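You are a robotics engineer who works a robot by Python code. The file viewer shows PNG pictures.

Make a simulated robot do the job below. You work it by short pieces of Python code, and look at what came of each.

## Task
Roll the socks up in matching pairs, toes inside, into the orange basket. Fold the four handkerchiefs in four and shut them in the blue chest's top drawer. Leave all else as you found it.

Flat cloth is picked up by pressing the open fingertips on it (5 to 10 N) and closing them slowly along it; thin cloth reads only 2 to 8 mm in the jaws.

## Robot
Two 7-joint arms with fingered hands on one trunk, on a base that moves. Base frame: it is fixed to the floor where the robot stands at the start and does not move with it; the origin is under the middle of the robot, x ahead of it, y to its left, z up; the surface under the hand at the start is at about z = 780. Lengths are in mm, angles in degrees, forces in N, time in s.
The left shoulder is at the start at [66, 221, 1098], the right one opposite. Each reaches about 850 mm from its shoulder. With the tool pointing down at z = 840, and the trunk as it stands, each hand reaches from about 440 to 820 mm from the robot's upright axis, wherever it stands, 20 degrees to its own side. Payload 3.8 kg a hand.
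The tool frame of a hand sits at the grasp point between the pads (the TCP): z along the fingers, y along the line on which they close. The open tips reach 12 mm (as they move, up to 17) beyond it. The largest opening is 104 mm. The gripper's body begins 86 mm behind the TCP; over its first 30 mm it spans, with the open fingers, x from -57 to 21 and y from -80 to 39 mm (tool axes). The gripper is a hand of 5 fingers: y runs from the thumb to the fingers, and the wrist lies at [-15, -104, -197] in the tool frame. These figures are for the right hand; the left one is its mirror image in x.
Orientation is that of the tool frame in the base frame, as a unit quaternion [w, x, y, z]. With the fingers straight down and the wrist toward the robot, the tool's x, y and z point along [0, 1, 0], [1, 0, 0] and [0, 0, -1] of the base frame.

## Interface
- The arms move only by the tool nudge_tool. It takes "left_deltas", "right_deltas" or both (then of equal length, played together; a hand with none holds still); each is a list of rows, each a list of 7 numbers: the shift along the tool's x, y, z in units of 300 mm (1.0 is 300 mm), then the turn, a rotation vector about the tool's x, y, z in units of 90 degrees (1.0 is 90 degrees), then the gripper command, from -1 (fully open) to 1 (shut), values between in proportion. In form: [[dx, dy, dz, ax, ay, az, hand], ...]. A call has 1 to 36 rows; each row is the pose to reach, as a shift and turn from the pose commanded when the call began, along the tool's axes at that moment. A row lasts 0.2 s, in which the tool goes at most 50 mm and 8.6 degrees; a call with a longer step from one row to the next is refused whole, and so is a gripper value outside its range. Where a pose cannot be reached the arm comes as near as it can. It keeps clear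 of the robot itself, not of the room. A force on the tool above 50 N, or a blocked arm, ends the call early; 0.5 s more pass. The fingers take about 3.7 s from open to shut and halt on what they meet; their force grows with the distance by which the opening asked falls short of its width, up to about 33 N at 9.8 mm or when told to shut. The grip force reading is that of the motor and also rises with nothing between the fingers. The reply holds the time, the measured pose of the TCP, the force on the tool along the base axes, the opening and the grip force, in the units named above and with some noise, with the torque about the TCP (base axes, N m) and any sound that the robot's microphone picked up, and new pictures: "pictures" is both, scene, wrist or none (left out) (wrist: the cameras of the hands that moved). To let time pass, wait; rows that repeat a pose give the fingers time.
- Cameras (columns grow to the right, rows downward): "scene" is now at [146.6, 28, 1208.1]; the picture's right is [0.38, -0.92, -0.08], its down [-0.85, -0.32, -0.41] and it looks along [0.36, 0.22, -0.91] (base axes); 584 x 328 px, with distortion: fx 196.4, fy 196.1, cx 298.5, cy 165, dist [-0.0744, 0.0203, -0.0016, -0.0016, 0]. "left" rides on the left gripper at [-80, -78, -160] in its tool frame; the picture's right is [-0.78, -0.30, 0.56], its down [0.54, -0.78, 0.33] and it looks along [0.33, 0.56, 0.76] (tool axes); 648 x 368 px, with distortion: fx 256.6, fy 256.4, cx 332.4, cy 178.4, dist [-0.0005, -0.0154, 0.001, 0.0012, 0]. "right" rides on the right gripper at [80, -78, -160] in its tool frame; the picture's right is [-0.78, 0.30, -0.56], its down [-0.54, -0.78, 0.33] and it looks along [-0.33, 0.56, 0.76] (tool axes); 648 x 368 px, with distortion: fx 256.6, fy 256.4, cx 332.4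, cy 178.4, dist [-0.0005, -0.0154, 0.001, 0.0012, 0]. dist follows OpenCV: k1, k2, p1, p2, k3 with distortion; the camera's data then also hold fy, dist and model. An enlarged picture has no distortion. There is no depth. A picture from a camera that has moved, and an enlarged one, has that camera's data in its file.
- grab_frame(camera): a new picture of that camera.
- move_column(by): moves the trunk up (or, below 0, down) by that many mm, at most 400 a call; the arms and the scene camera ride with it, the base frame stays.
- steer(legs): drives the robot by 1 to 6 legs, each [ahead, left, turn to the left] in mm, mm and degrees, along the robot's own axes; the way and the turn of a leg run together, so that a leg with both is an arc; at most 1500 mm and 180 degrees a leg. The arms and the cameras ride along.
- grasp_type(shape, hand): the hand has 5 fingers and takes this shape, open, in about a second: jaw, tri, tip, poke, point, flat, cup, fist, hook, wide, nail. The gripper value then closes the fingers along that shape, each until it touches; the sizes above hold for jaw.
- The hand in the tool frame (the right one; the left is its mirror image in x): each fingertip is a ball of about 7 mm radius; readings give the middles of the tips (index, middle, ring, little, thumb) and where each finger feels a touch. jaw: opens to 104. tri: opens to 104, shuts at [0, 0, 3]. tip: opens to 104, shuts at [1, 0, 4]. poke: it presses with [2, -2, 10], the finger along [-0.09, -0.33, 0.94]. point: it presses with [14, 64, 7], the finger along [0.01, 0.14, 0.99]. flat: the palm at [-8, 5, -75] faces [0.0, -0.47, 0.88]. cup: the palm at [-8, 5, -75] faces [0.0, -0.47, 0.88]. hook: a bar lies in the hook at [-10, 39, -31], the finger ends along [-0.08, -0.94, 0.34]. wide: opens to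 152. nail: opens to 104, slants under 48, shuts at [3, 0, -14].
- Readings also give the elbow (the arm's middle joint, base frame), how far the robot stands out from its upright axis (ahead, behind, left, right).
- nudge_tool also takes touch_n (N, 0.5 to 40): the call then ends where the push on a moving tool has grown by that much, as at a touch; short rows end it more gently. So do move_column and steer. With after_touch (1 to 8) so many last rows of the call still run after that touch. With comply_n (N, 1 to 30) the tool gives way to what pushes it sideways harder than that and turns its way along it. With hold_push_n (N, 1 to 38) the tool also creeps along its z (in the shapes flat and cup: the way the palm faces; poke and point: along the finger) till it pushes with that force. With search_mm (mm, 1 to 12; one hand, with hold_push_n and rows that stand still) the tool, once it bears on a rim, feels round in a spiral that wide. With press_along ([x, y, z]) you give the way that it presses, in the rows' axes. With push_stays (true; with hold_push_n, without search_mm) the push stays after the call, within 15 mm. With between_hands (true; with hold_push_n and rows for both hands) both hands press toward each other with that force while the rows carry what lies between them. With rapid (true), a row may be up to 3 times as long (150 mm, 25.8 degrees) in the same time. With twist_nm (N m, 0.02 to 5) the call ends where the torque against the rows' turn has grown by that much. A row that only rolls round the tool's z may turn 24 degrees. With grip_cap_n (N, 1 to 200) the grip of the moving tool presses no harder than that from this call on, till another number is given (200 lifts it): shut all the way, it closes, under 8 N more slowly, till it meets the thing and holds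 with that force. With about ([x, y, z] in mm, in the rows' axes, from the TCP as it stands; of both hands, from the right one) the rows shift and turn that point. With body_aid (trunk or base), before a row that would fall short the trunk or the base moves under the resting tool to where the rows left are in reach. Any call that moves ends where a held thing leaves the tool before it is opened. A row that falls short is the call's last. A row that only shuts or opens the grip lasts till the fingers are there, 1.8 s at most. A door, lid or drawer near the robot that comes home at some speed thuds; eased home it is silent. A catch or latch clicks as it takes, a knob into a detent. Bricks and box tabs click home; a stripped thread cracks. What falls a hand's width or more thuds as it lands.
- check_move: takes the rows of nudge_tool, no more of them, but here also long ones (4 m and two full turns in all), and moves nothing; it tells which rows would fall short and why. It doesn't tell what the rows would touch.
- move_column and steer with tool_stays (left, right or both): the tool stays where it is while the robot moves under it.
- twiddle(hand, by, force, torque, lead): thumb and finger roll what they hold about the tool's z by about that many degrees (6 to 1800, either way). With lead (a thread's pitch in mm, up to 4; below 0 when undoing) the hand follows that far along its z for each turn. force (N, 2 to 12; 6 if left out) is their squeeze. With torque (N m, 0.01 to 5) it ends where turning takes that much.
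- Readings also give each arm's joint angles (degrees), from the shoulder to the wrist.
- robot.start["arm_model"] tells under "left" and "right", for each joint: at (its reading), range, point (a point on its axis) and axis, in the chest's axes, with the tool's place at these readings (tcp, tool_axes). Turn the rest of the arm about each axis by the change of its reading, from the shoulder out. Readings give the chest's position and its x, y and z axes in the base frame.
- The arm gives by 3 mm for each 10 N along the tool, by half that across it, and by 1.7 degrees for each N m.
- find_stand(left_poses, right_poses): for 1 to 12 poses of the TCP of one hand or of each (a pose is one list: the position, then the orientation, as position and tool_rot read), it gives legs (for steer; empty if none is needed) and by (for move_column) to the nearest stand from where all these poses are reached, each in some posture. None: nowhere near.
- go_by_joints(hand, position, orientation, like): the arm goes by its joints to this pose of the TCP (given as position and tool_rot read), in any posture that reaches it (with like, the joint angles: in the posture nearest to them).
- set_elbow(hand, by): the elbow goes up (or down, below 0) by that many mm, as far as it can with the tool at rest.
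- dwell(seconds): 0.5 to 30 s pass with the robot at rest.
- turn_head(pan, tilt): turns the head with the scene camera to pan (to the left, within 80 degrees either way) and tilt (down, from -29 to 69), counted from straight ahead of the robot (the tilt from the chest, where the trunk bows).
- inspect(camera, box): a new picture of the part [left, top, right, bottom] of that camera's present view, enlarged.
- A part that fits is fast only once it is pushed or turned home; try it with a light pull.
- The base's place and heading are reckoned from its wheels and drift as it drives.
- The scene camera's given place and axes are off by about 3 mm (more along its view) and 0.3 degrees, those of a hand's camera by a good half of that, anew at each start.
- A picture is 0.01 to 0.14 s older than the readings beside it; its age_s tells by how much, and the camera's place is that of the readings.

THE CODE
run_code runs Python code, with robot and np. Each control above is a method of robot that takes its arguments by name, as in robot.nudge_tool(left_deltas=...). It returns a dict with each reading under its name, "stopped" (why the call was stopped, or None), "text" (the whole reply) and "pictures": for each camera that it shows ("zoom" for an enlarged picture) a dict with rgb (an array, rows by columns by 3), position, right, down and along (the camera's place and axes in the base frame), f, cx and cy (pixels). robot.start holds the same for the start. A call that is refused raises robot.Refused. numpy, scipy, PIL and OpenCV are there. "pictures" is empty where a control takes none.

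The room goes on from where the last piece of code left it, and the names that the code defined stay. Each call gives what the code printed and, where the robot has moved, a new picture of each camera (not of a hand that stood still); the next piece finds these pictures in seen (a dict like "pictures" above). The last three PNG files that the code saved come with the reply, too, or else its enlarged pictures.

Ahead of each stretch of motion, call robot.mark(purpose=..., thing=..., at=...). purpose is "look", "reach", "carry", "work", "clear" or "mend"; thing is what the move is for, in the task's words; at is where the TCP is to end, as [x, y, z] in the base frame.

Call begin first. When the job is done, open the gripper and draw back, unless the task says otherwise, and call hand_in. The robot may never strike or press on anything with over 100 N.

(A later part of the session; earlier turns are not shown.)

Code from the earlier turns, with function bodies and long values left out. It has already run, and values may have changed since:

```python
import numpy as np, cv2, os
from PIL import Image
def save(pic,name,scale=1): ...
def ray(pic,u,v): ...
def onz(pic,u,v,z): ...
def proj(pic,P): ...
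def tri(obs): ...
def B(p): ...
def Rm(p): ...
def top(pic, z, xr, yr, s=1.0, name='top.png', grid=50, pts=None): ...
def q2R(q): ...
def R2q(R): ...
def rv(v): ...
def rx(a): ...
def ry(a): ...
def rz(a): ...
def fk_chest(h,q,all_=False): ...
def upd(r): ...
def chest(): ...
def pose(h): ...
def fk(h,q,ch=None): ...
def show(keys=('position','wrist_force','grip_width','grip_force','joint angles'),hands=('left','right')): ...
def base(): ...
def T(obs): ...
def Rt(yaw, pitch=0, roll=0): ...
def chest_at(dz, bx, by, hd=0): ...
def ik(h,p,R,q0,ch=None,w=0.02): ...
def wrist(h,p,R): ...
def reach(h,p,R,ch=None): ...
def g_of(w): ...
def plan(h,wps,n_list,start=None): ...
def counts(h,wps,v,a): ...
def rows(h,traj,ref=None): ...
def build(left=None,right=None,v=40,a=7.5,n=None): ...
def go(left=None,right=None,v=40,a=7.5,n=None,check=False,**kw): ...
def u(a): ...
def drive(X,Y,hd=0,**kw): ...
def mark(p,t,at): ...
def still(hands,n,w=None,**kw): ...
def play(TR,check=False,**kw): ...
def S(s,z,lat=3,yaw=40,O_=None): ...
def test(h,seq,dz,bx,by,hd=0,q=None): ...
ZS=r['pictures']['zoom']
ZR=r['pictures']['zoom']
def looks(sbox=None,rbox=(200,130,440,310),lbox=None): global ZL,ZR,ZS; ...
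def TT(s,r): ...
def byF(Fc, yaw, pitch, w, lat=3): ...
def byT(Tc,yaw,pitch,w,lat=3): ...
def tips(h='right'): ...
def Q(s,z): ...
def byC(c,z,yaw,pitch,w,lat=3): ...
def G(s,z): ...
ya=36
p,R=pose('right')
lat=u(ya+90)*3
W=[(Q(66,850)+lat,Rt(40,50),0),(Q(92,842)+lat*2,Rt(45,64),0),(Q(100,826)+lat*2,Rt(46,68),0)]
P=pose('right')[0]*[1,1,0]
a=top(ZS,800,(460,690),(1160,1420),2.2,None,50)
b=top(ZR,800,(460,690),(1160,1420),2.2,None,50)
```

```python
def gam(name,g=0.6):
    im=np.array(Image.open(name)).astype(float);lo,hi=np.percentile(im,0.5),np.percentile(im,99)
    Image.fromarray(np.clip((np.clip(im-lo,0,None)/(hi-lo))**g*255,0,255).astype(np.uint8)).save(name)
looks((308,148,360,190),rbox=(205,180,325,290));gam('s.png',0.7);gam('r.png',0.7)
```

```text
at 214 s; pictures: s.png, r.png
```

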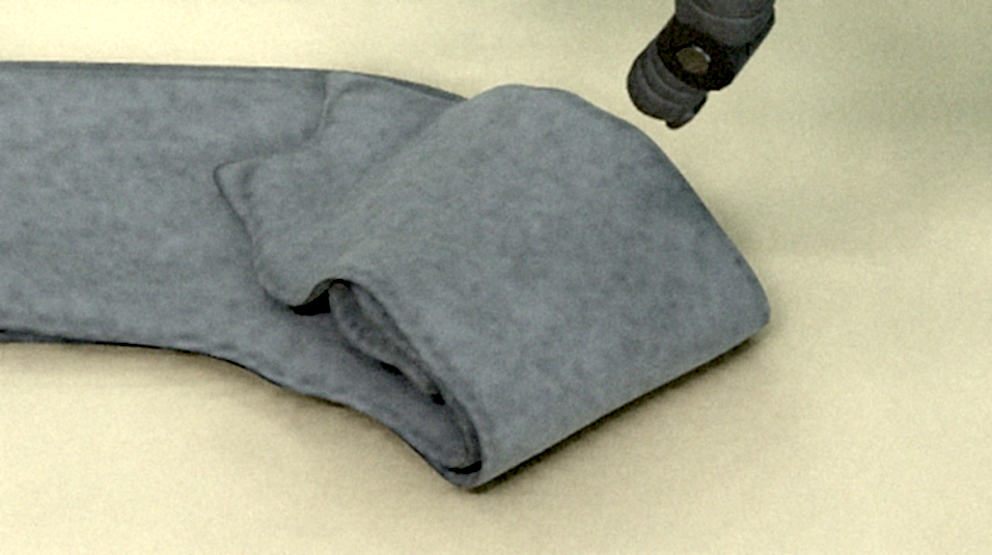

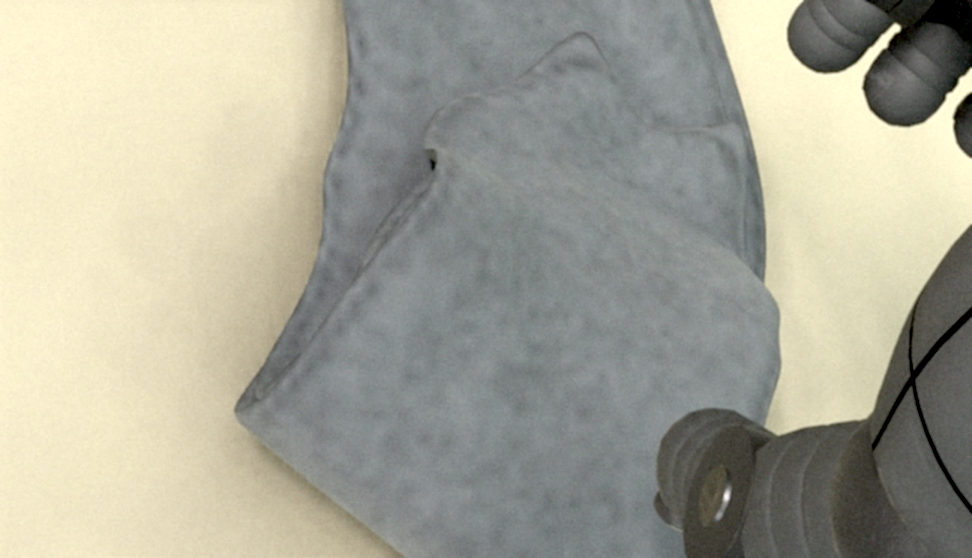

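```python
E=np.array([533,1237,0.]);ya=36
mark('reach','roll of grey socks',Q(30,805))
go(right=[byF(Q(70,855),ya,-10,70),byF(Q(70,815),ya,-10,70)],v=20,a=6)
r=go(right=[byF(Q(70,805),ya,-8,70)],v=3.5,touch_n=4);print(tips()[[0,4]])
go(right=[byF(Q(66,803),ya,-7,48),byF(Q(63,803),ya,-2,32)],n=[5,4]);show(hands=['right']);print(tips()[[0,4]])
looks((305,140,370,195),rbox=(220,150,400,300));gam('s.png',0.8);gam('r.png',0.8)
```

```text
[[ 584.3 1284.3  806. ]
 [ 519.6 1230.6  794.6]]
t 218.7 stopped None base [  74.1 1362.9    0.1] chest [  81.9 1365.1 1163.2] tilt 7.4 travel [-235.0, 221.0]
right [ 563.4 1263.   806.9] z [0.02, 0.02, -1.0] y [0.81, 0.59, 0.03] F [-0.3  0.3  0. ] w 17.8 gf 0.6 q [63.0, 53.7, -77.6, 112.2, 47.1, -48.0, 30.0]
[[ 571.2 1275.9  803.1]
 [ 549.1 1252.9  804.5]]
at 219 s; pictures: scene, right, s.png, r.png
```

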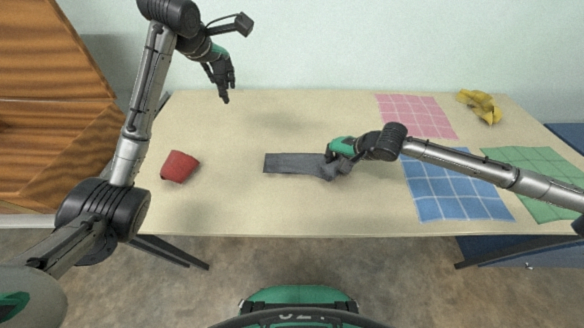

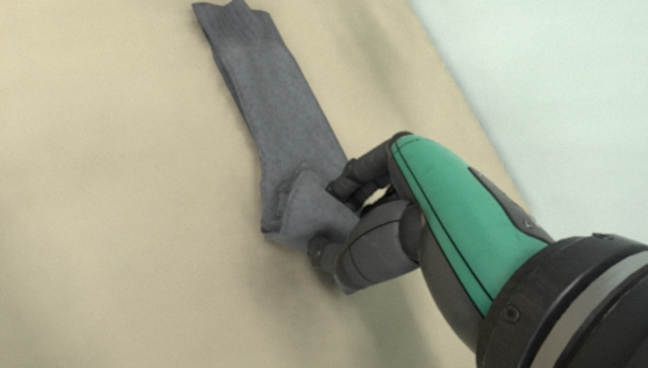

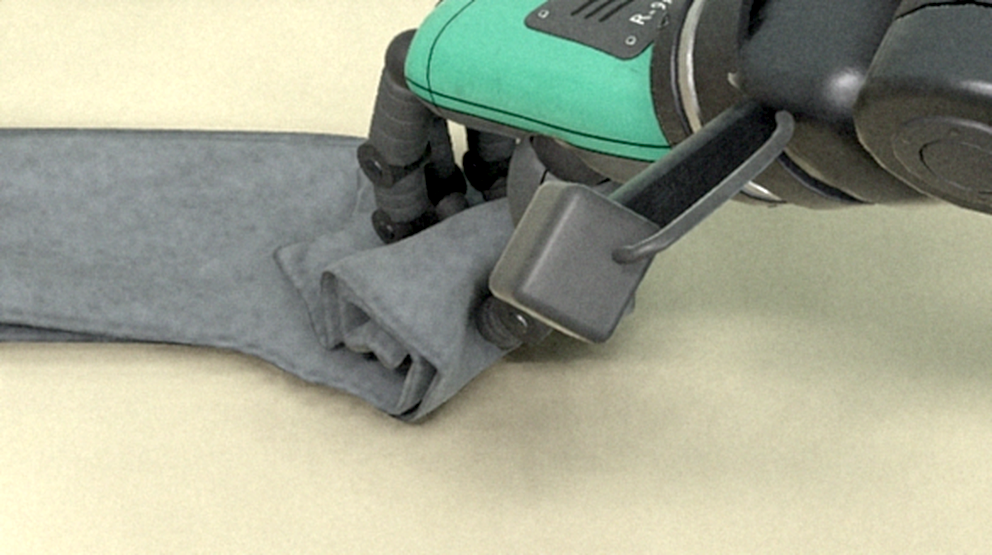

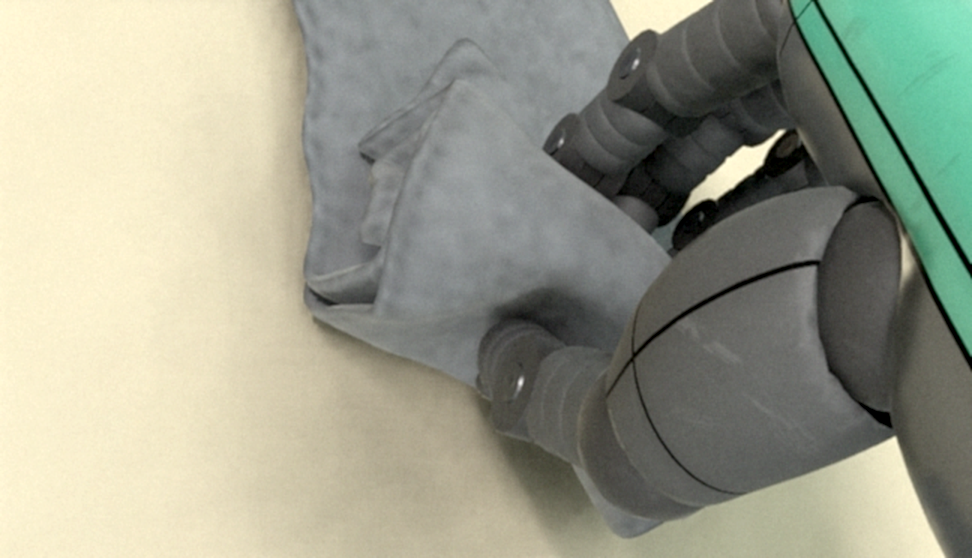

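```python
p,R=pose('right')
go(right=[(np.array([p[0],p[1],802]),Rt(ya,-8),28)],n=[2])
go(right=[(None,None,0)],n=[5],hold_push_n=4);show(hands=['right']);print(tips()[[0,4]])
mark('work','grey socks',[590,1318,830])
W=[([563,1252,822],Rt(ya+2,2),0),([570,1250,850],Rt(50,22),0),([580,1272,866],Rt(64,40),0)]
go(right=W,v=12,a=6);show(hands=['right'])
looks((300,130,380,195),rbox=(200,130,400,300));gam('s.png',0.8);gam('r.png',0.8)
```

```text
t 222.0 stopped None base [  74.1 1362.9    0.1] chest [  81.4 1365.1 1163.1] tilt 7.4 travel [-235.0, 221.0]
right [ 564.3 1263.2  800.1] z [0.12, 0.09, -0.99] y [0.8, 0.58, 0.14] F [-0.2 -0.6  4.6] w 0.0 gf 33.0 q [58.3, 56.3, -76.5, 113.8, 39.0, -39.9, 34.0]
[[ 565.6 1272.3  796.2]
 [ 552.7 1255.8  795.6]]
t 225.2 stopped None base [  74.1 1362.9    0.1] chest [  82.1 1365.5 1163. ] tilt 7.4 travel [-235.0, 221.0]
right [ 579.8 1273.3  863.2] z [-0.28, -0.58, -0.76] y [0.33, 0.69, -0.65] F [-0.2  0.7  0. ] w 0.0 gf 32.9 q [84.1, 22.0, -83.5, 76.1, 77.1, -91.7, -10.3]
at 225 s; pictures: scene, right, s.png, r.png
```

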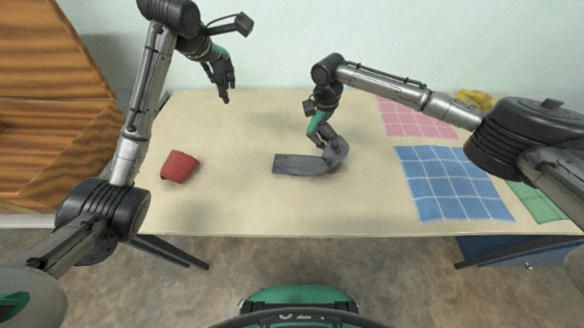

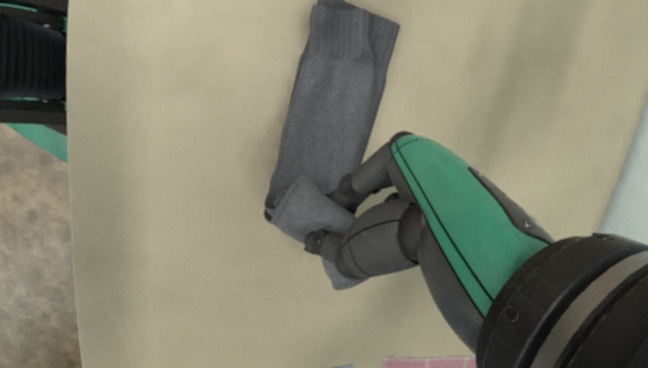

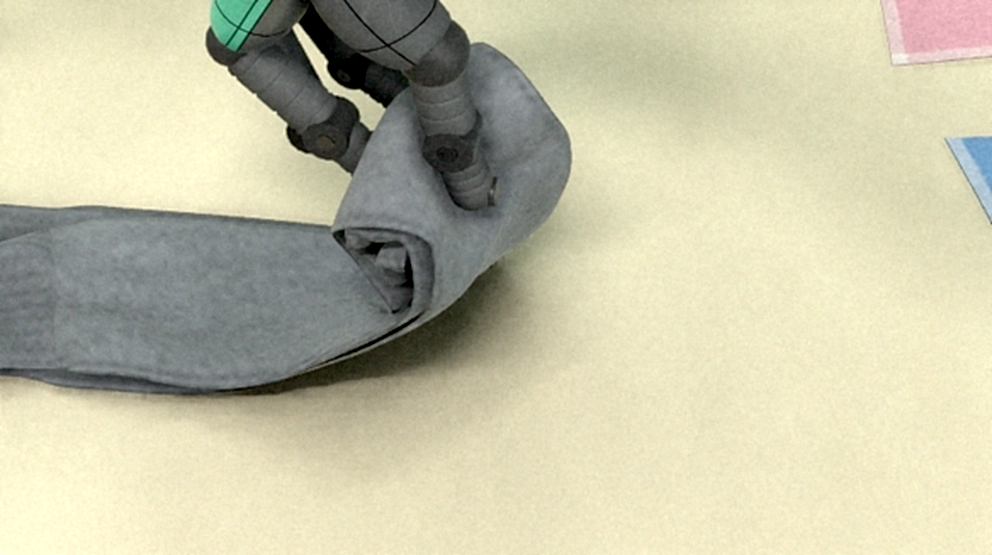

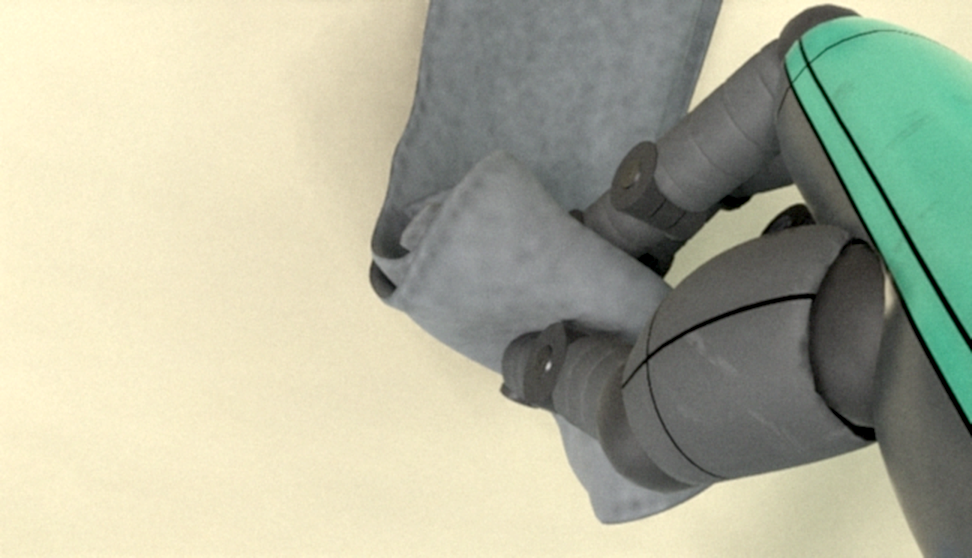

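```python
print(T([(seen['scene'],274,154),(seen['right'],398,23)]),Rm(onz(seen['scene'],272,173,790)))
W=[([579,1298,854],Rt(76,58),0),([577,1310,830],Rt(80,68),0)]
go(right=W,v=12,a=6);show(hands=['right'])
P=pose('right')[0]*[1,1,0]
go(right=[(P+u(84)*1+[0,0,829],Rt(80,63),30),(P+u(84)*30+[0,0,829],Rt(80,50),34),(P+u(84)*48+[0,0,856],Rt(78,32),44),(P+u(84)*-5+[0,0,895],Rt(72,0),72)],n=[6,3,3,5]);show(hands=['right'])
looks((265,130,365,205),rbox=(160,130,440,368));gam('s.png',0.8)
a=top(ZS,805,(480,690),(1190,1480),2.0,None,50);b=top(ZR,805,(480,690),(1190,1480),2.0,None,50)
Image.fromarray(np.hstack([a,b])).save('a.png')
```

```text
(array([ 630.8, 1447.3,  795.4]), [0.2, 0.2]) [ 558.4 1448.5  790. ]
t 227.5 stopped None base [  74.1 1362.9    0.1] chest [  81.7 1365.5 1163.5] tilt 7.4 travel [-235.0, 221.0]
right [ 576.8 1309.9  830. ] z [-0.16, -0.91, -0.38] y [0.07, 0.37, -0.92] F [0.2 0.5 0.2] w 0.0 gf 33.1 q [83.4, -8.6, -98.3, 41.3, 71.0, -102.7, -28.2]
t 231.5 stopped None base [  74.1 1362.9    0.1] chest [  82.1 1365.6 1162.7] tilt 7.4 travel [-235.0, 221.0]
right [ 576.2 1304.3  896.3] z [0.01, -0.0, -1.0] y [0.3, 0.95, -0.0] F [0.2 0.7 0.2] w 72.8 gf 0.1 q [72.3, 44.4, -69.2, 100.3, 86.6, -60.9, -23.4]
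at 232 s; pictures: scene, right, r.png, s.png, a.png
```

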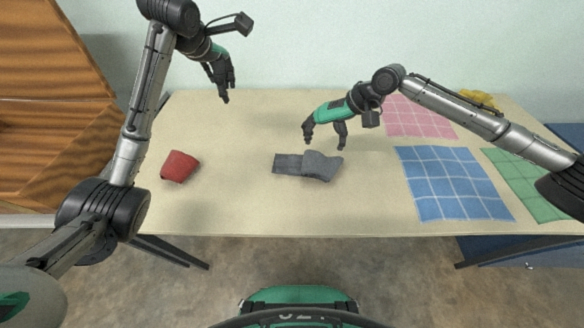

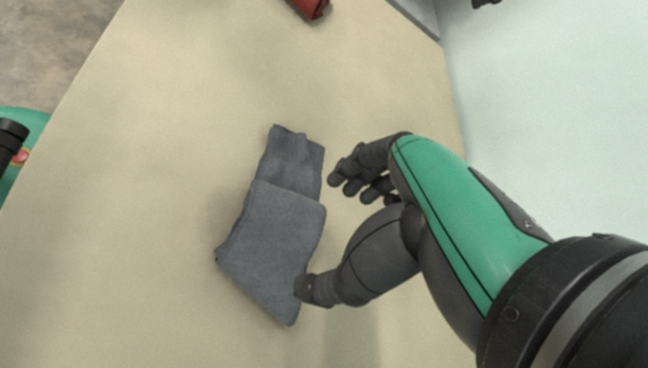

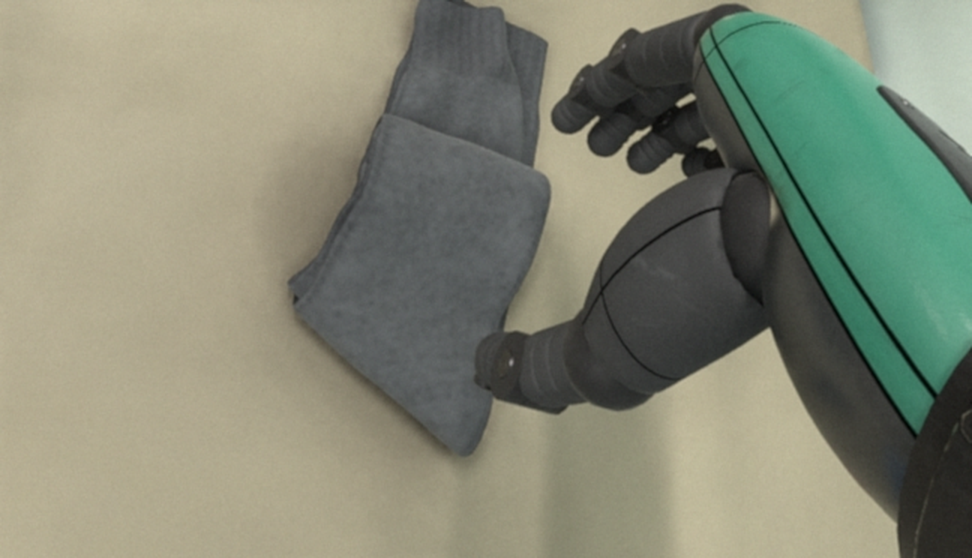

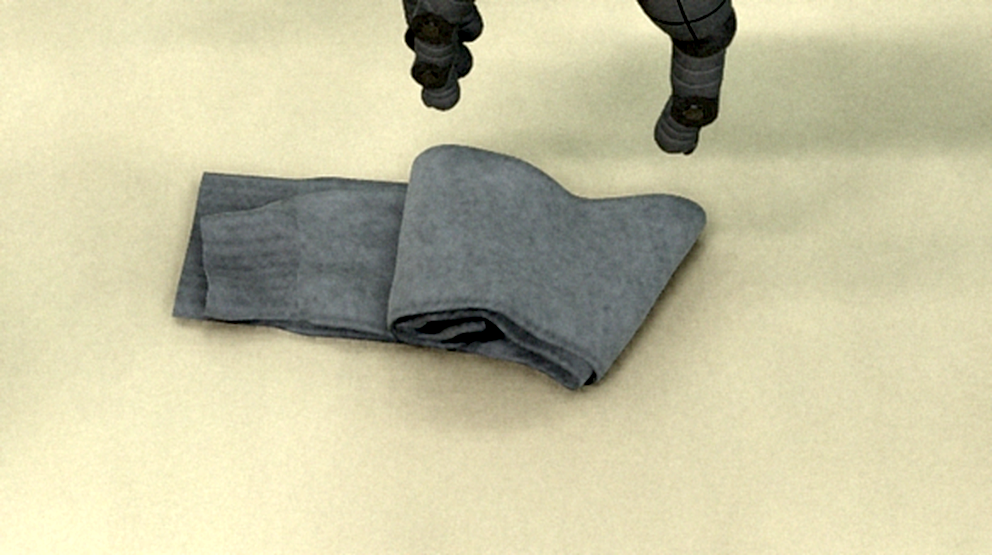

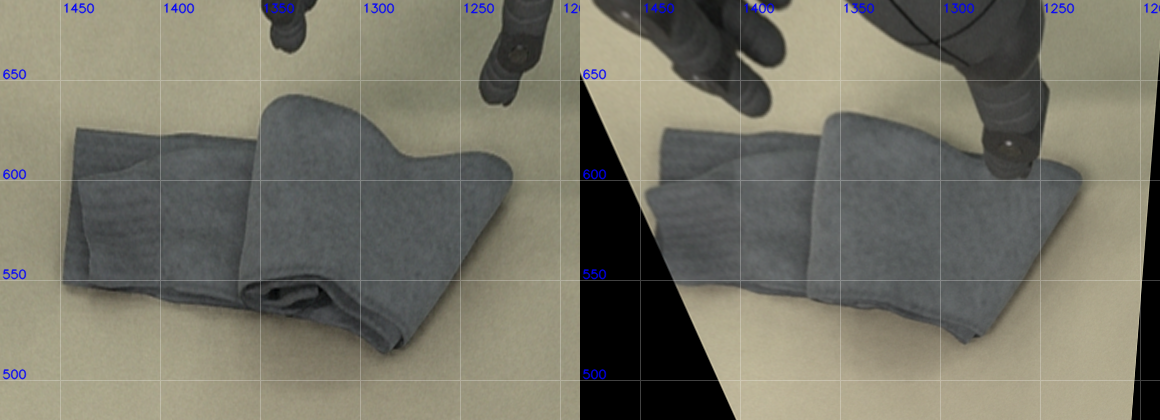

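```python
C=np.array([586,1331,0.]);ya=82
mark('reach','roll of grey socks',C+[0,0,815])
go(right=[byC(C,860,ya,-18,68),byC(C,826,ya,-18,68)],v=20,a=6)
go(right=[byC(C,808,ya,-18,68)],v=4,touch_n=4);print(tips()[[0,4]])
p,R=pose('right')
go(right=[(p+[0,0,-2],R,0)],n=[12]);show(hands=['right']);print(tips()[[0,4]])
looks((275,135,360,200),rbox=(220,150,400,300));gam('s.png',0.8)
```

```text
>> ["stopped in row 5 (right hand): the force on the tool changed by as much as was asked; the commanded pose now lies on the row's line, as far along as the tool got"]
[[ 582.2 1370.7  824. ]
 [ 578.  1291.8  800.8]]
t 240.4 stopped None base [  74.1 1362.9    0.1] chest [  81.8 1365.1 1162.7] tilt 7.4 travel [-235.0, 221.0]
right [ 582.3 1330.2  813.5] z [0.04, 0.3, -0.95] y [0.13, 0.94, 0.31] F [0.4 0.5 1.6] w 0.0 gf 33.1 q [54.7, 39.7, -61.7, 86.9, 104.1, -49.9, -60.4]
[[ 577.  1337.1  810.4]
 [ 581.9 1317.1  805.5]]
at 241 s; pictures: scene, right, r.png, s.png
```

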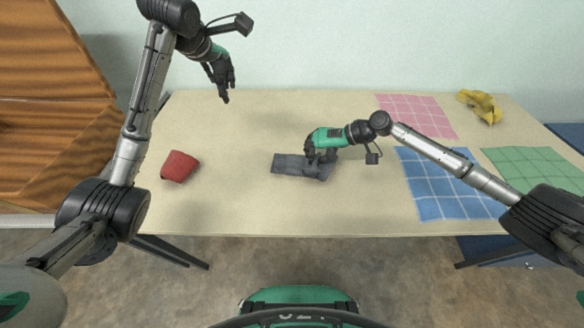

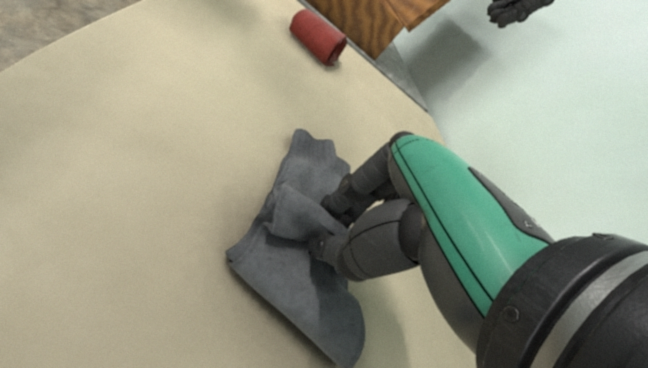

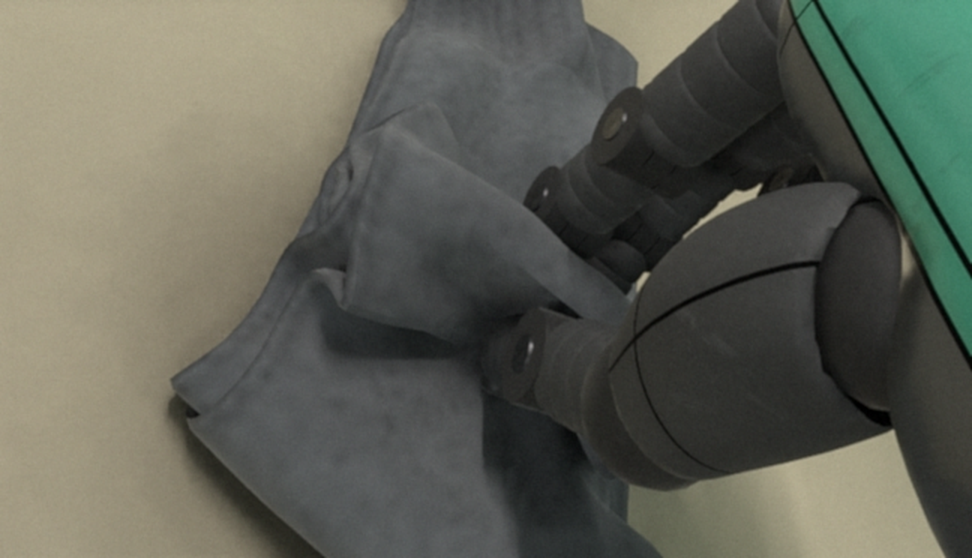

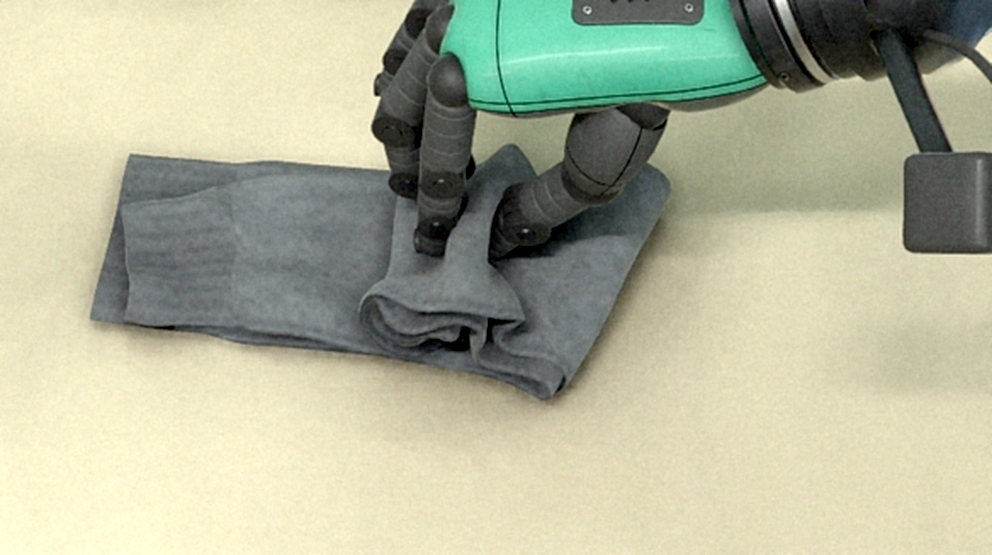

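```python
mark('work','grey socks',[573,1272,831])
W=[([579,1310,832],Rt(80,5),0),([575,1282,846],Rt(78,35),0),([573,1268,848],Rt(76,62),0),([573,1272,833],Rt(76,78),0)]
r=go(right=W,v=12,a=6,check=True)
go(right=W,v=12,a=6);show(hands=['right'])
looks((275,135,360,200),rbox=(220,150,400,300));gam('s.png',0.8)
```

```text
18 rows: ['every row is in reach']
t 244.7 stopped None base [  74.1 1362.9    0.1] chest [  81.8 1365.6 1162.8] tilt 7.4 travel [-235.0, 221.0]
right [ 572.9 1272.4  832.3] z [-0.24, -0.95, -0.21] y [0.05, 0.2, -0.98] F [-0.1  0.8  0.2] w 0.0 gf 33.3 q [81.1, -11.3, -100.3, 32.5, 66.9, -108.5, -30.3]
at 245 s; pictures: scene, right, r.png, s.png
```

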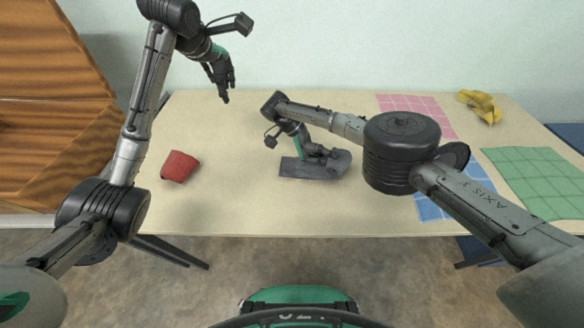

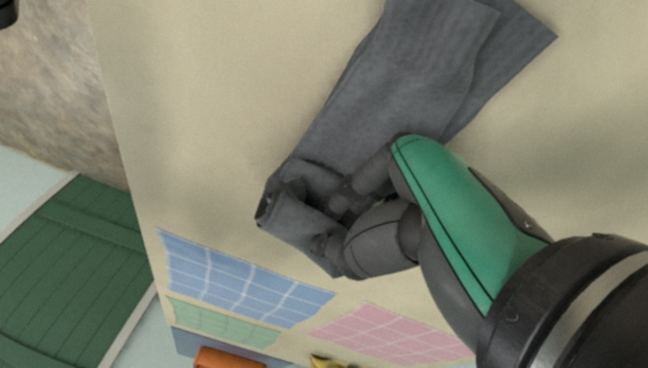

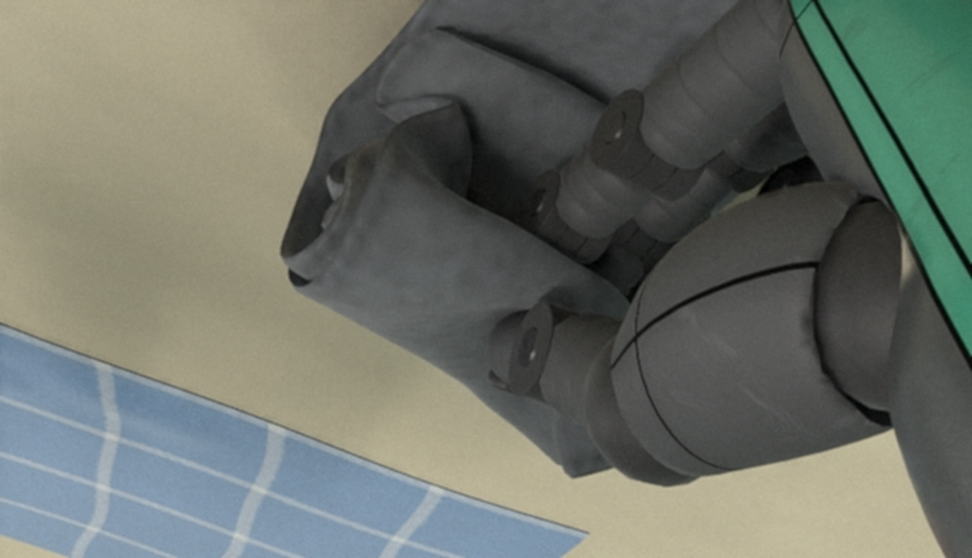

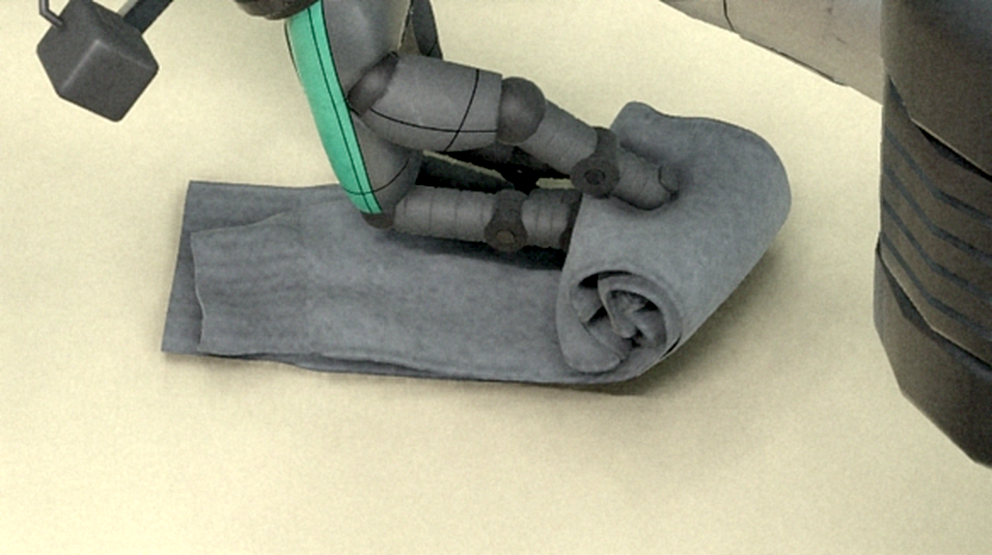

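```python
go(right=[([576,1294,829],Rt(77,70),0)],v=9,a=6)
P=pose('right')[0]*[1,1,0]
go(right=[(P+u(84)*1+[0,0,830],Rt(77,63),26),(P+u(84)*24+[0,0,831],Rt(77,50),32),(P+u(84)*38+[0,0,858],Rt(76,32),44),(P+u(84)*-5+[0,0,895],Rt(72,0),68)],n=[5,3,3,5]);show(hands=['right'])
looks((265,130,365,205),rbox=(160,130,440,368));gam('s.png',0.8)
a=top(ZS,805,(480,690),(1190,1480),2.0,None,50);b=top(ZR,805,(480,690),(1190,1480),2.0,None,50)
Image.fromarray(np.hstack([a,b])).save('a.png')
```

```text
t 250.0 stopped None base [  74.1 1362.9    0.1] chest [  81.9 1365.2 1162.8] tilt 7.4 travel [-235.0, 221.0]
right [ 576.5 1288.6  894.4] z [-0.0, 0.0, -1.0] y [0.31, 0.95, 0.0] F [-0.2  0.3  0. ] w 68.3 gf 0.1 q [66.1, 44.6, -61.6, 100.4, 84.6, -64.8, -25.3]
at 250 s; pictures: scene, right, r.png, s.png, a.png
```

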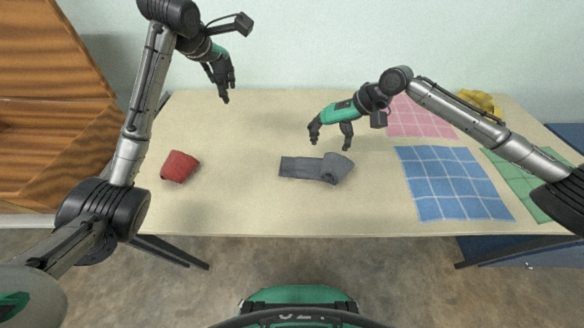

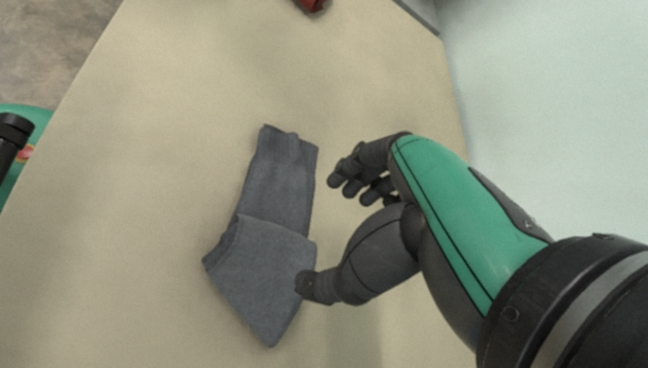

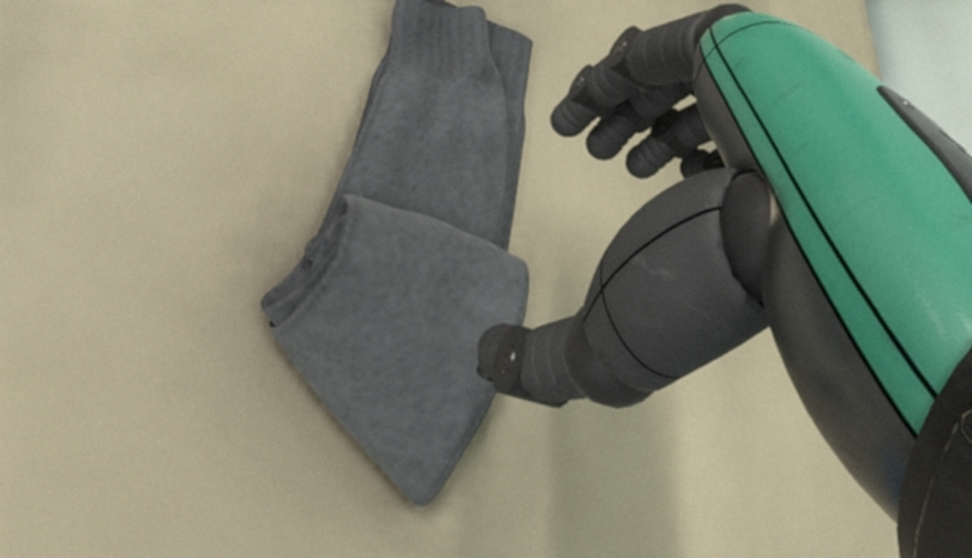

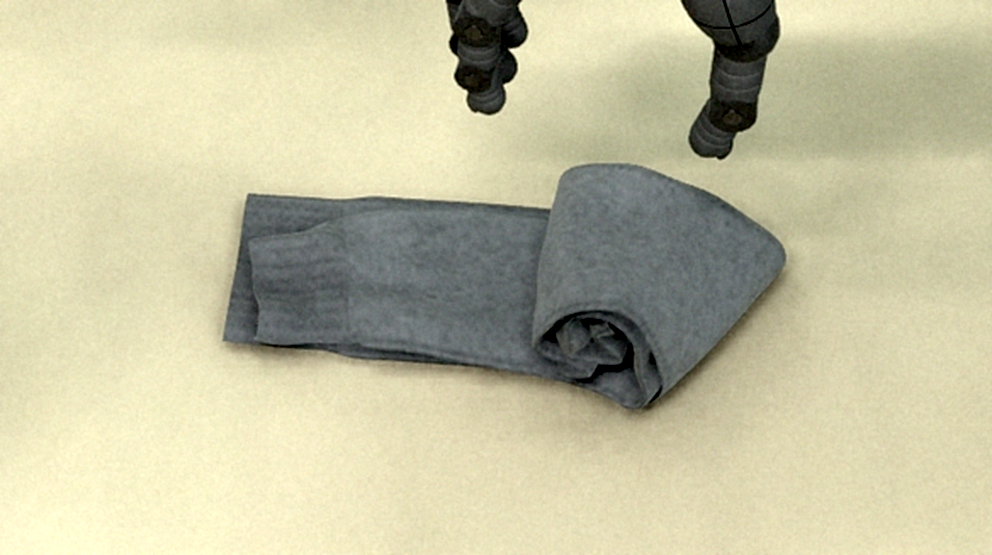

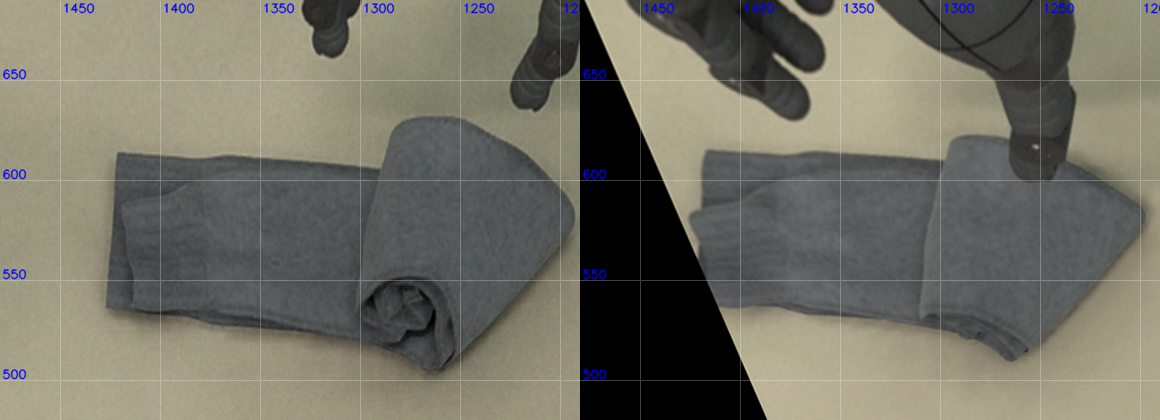

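```python
E=np.array([553,1224,0.]);ya=70
mark('reach','roll of grey socks',Q(35,808))
go(right=[byF(Q(80,866),ya,-15,81),byF(Q(80,826),ya,-15,81)],v=20,a=6)
r=go(right=[byF(Q(80,816),ya,-13,81)],v=3.5,touch_n=4);print(tips()[[0,4]])
go(right=[byF(Q(77,812),ya,-12,56),byF(Q(73,810),ya,-10,38)],n=[5,4]);print(tips()[[0,4]])
p,R=pose('right')
go(right=[(p+[0,0,-3],R,0)],n=[6]);show(hands=['right']);print(tips()[[0,4]])
looks((295,135,370,195),rbox=(220,150,400,320));gam('s.png',0.8)
```

```text
[[ 572.  1302.1  816.9]
 [ 545.3 1212.3  796.2]]
[[ 569.1 1294.8  809.2]
 [ 556.4 1243.8  801.7]]
t 258.0 stopped None base [  74.1 1362.9    0.1] chest [  81.7 1365.1 1162.5] tilt 7.4 travel [-235.0, 221.0]
right [ 566.1 1268.4  807.1] z [0.06, 0.16, -0.99] y [0.34, 0.92, 0.17] F [-0.4  0.1  2.4] w 0.0 gf 32.8 q [51.2, 50.8, -60.5, 99.6, 89.5, -46.1, -39.7]
[[ 560.7 1275.6  802.2]
 [ 560.3 1255.5  800.6]]
at 258 s; pictures: scene, right, r.png, s.png
```

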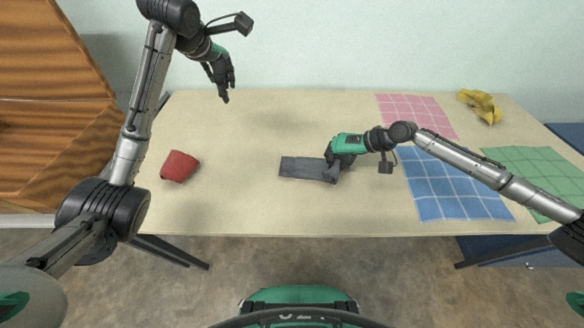

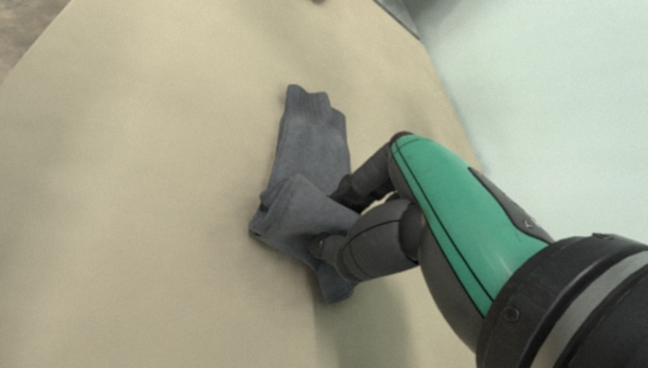

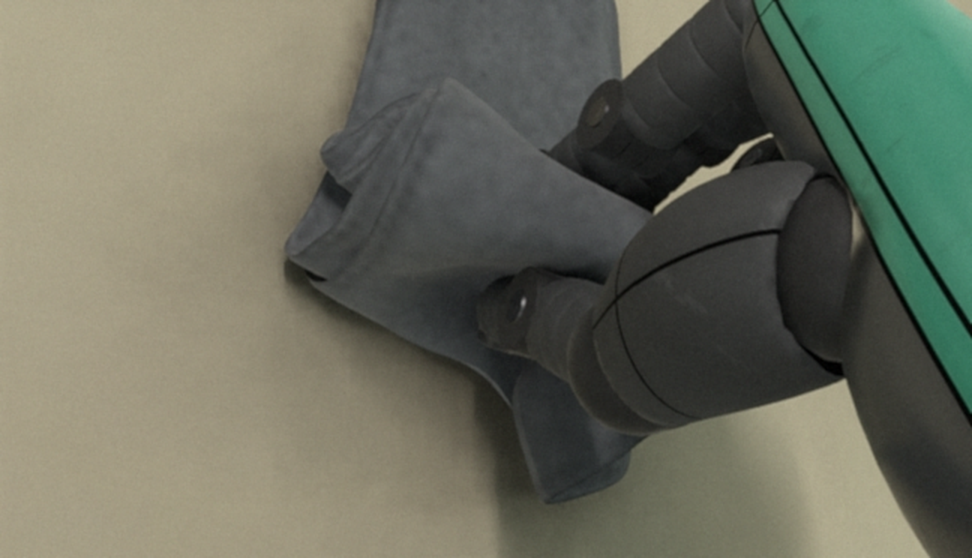

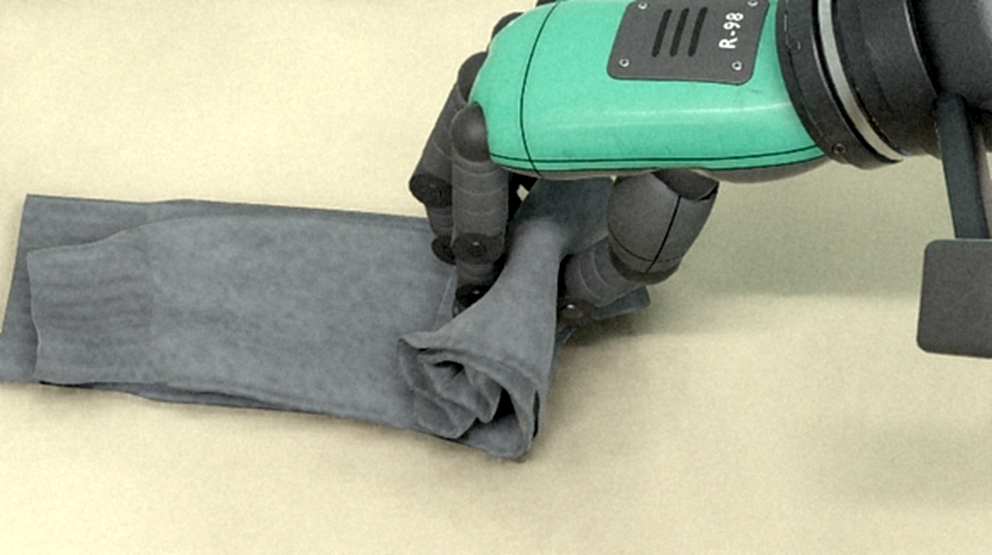

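```python
mark('work','grey socks',[572,1298,829])
W=[([566,1262,828],Rt(74,10),0),([567,1262,846],Rt(78,38),0),([569,1270,848],Rt(81,64),0),([570,1280,836],Rt(82,78),0),([572,1298,829],Rt(82,72),0)]
r=go(right=W,v=12,a=6,check=True)
go(right=W,v=12,a=6);show(hands=['right'])
looks((275,135,360,200),rbox=None);gam('s.png',0.8);os.replace('s.png','s0.png')
P=pose('right')[0]*[1,1,0]
go(right=[(P+u(84)*1+[0,0,830],Rt(82,64),28),(P+u(84)*24+[0,0,831],Rt(82,50),34),(P+u(84)*38+[0,0,860],Rt(80,32),46),(P+u(84)*0+[0,0,895],Rt(78,0),72)],n=[5,3,3,5]);show(hands=['right'])
looks((265,130,365,205),rbox=(160,130,440,368));gam('s.png',0.8);os.remove('r.png')
a=top(ZS,805,(480,690),(1190,1480),2.0,None,50);b=top(ZR,805,(480,690),(1190,1480),2.0,None,50)
Image.fromarray(np.hstack([a,b])).save('a.png')
```

```text
19 rows: ['every row is in reach']
t 262.2 stopped None base [  74.1 1362.9    0.1] chest [  82.2 1365.5 1162.1] tilt 7.5 travel [-235.0, 221.0]
right [ 572.  1298.4  828.5] z [-0.13, -0.94, -0.31] y [0.04, 0.31, -0.95] F [-0.1  0.8  0.2] w 0.0 gf 33.0 q [80.1, -7.9, -93.8, 43.1, 62.1, -107.3, -29.9]
t 265.9 stopped None base [  74.1 1362.9    0.1] chest [  81.8 1364.8 1162.6] tilt 7.4 travel [-235.0, 221.0]
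right [ 571.6 1297.5  895.2] z [0.01, 0.0, -1.0] y [0.21, 0.98, 0.0] F [-0.2  0.6  0.2] w 72.8 gf 0.0 q [64.6, 42.1, -58.9, 99.0, 85.9, -68.1, -31.6]
at 266 s; pictures: scene, right, s0.png, s.png, a.png
```

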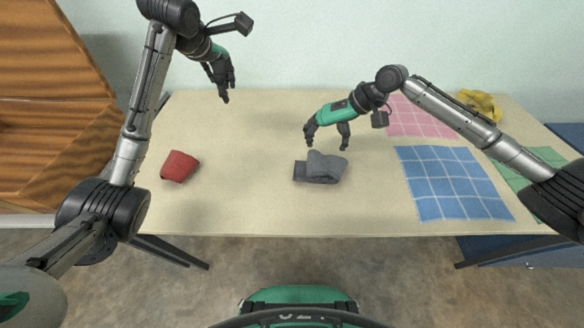

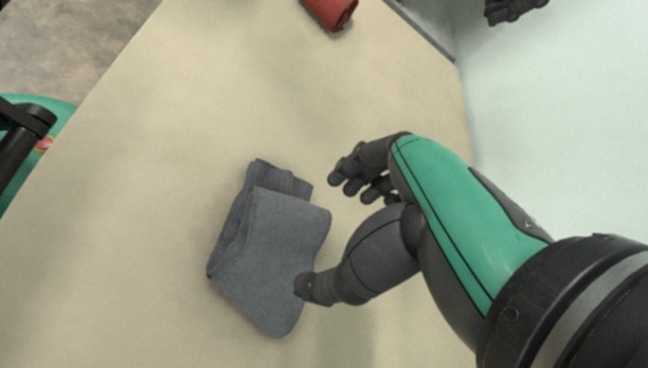

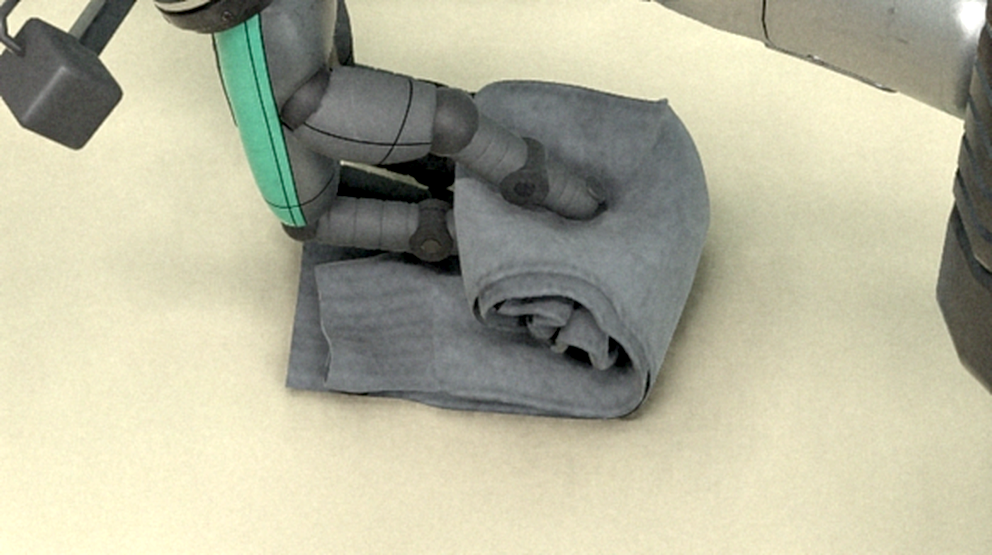

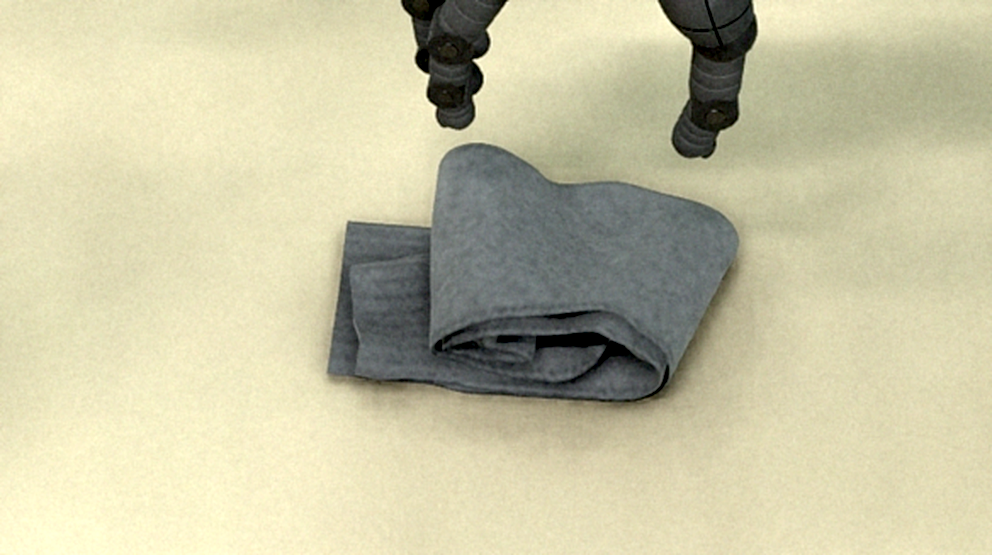

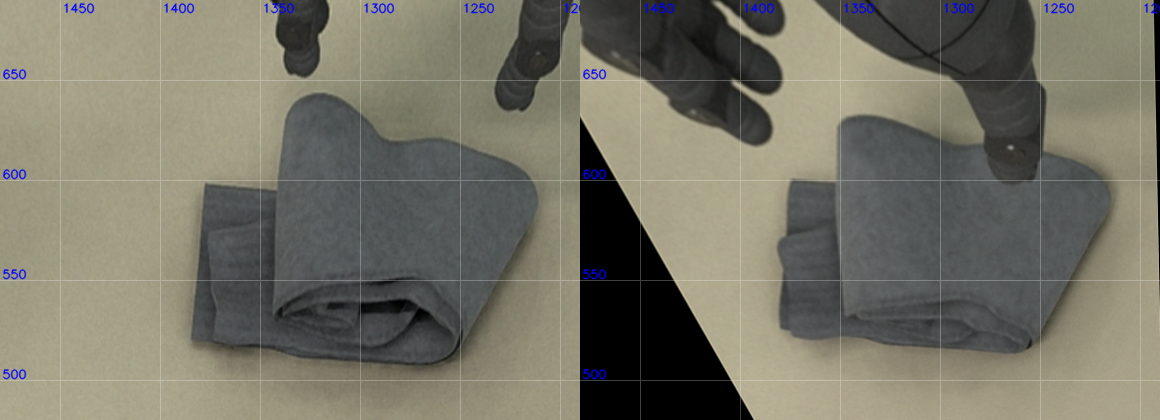

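```python
C=np.array([574,1296,0.]);ya=80
mark('reach','roll of grey socks',C+[0,0,815])
go(right=[byC(C,862,ya,-18,62),byC(C,828,ya,-18,62)],v=20,a=6)
go(right=[byC(C,809,ya,-18,62)],v=4,touch_n=4);print(tips()[[0,4]])
p,R=pose('right')
go(right=[(p+[0,0,-2],R,0)],n=[11]);show(hands=['right']);print(tips()[[0,4]])
looks((285,135,365,200),rbox=(220,150,400,320));gam('s.png',0.8)
```

```text
>> ["stopped in row 5 (right hand): the force on the tool changed by as much as was asked; the commanded pose now lies on the row's line, as far along as the tool got"]
[[ 572.  1332.7  822.5]
 [ 564.5 1259.8  801.4]]
t 274.0 stopped None base [  74.1 1362.9    0.1] chest [  81.7 1365.1 1162.6] tilt 7.4 travel [-235.0, 221.0]
right [ 570.9 1295.4  813.4] z [0.06, 0.3, -0.95] y [0.17, 0.94, 0.31] F [-0.6  0.7  2.2] w 0.0 gf 32.9 q [46.0, 43.2, -51.4, 91.7, 100.1, -53.2, -59.7]
[[ 564.8 1304.3  810.6]
 [ 568.6 1285.6  806.5]]
at 275 s; pictures: scene, right, r.png, s.png
```

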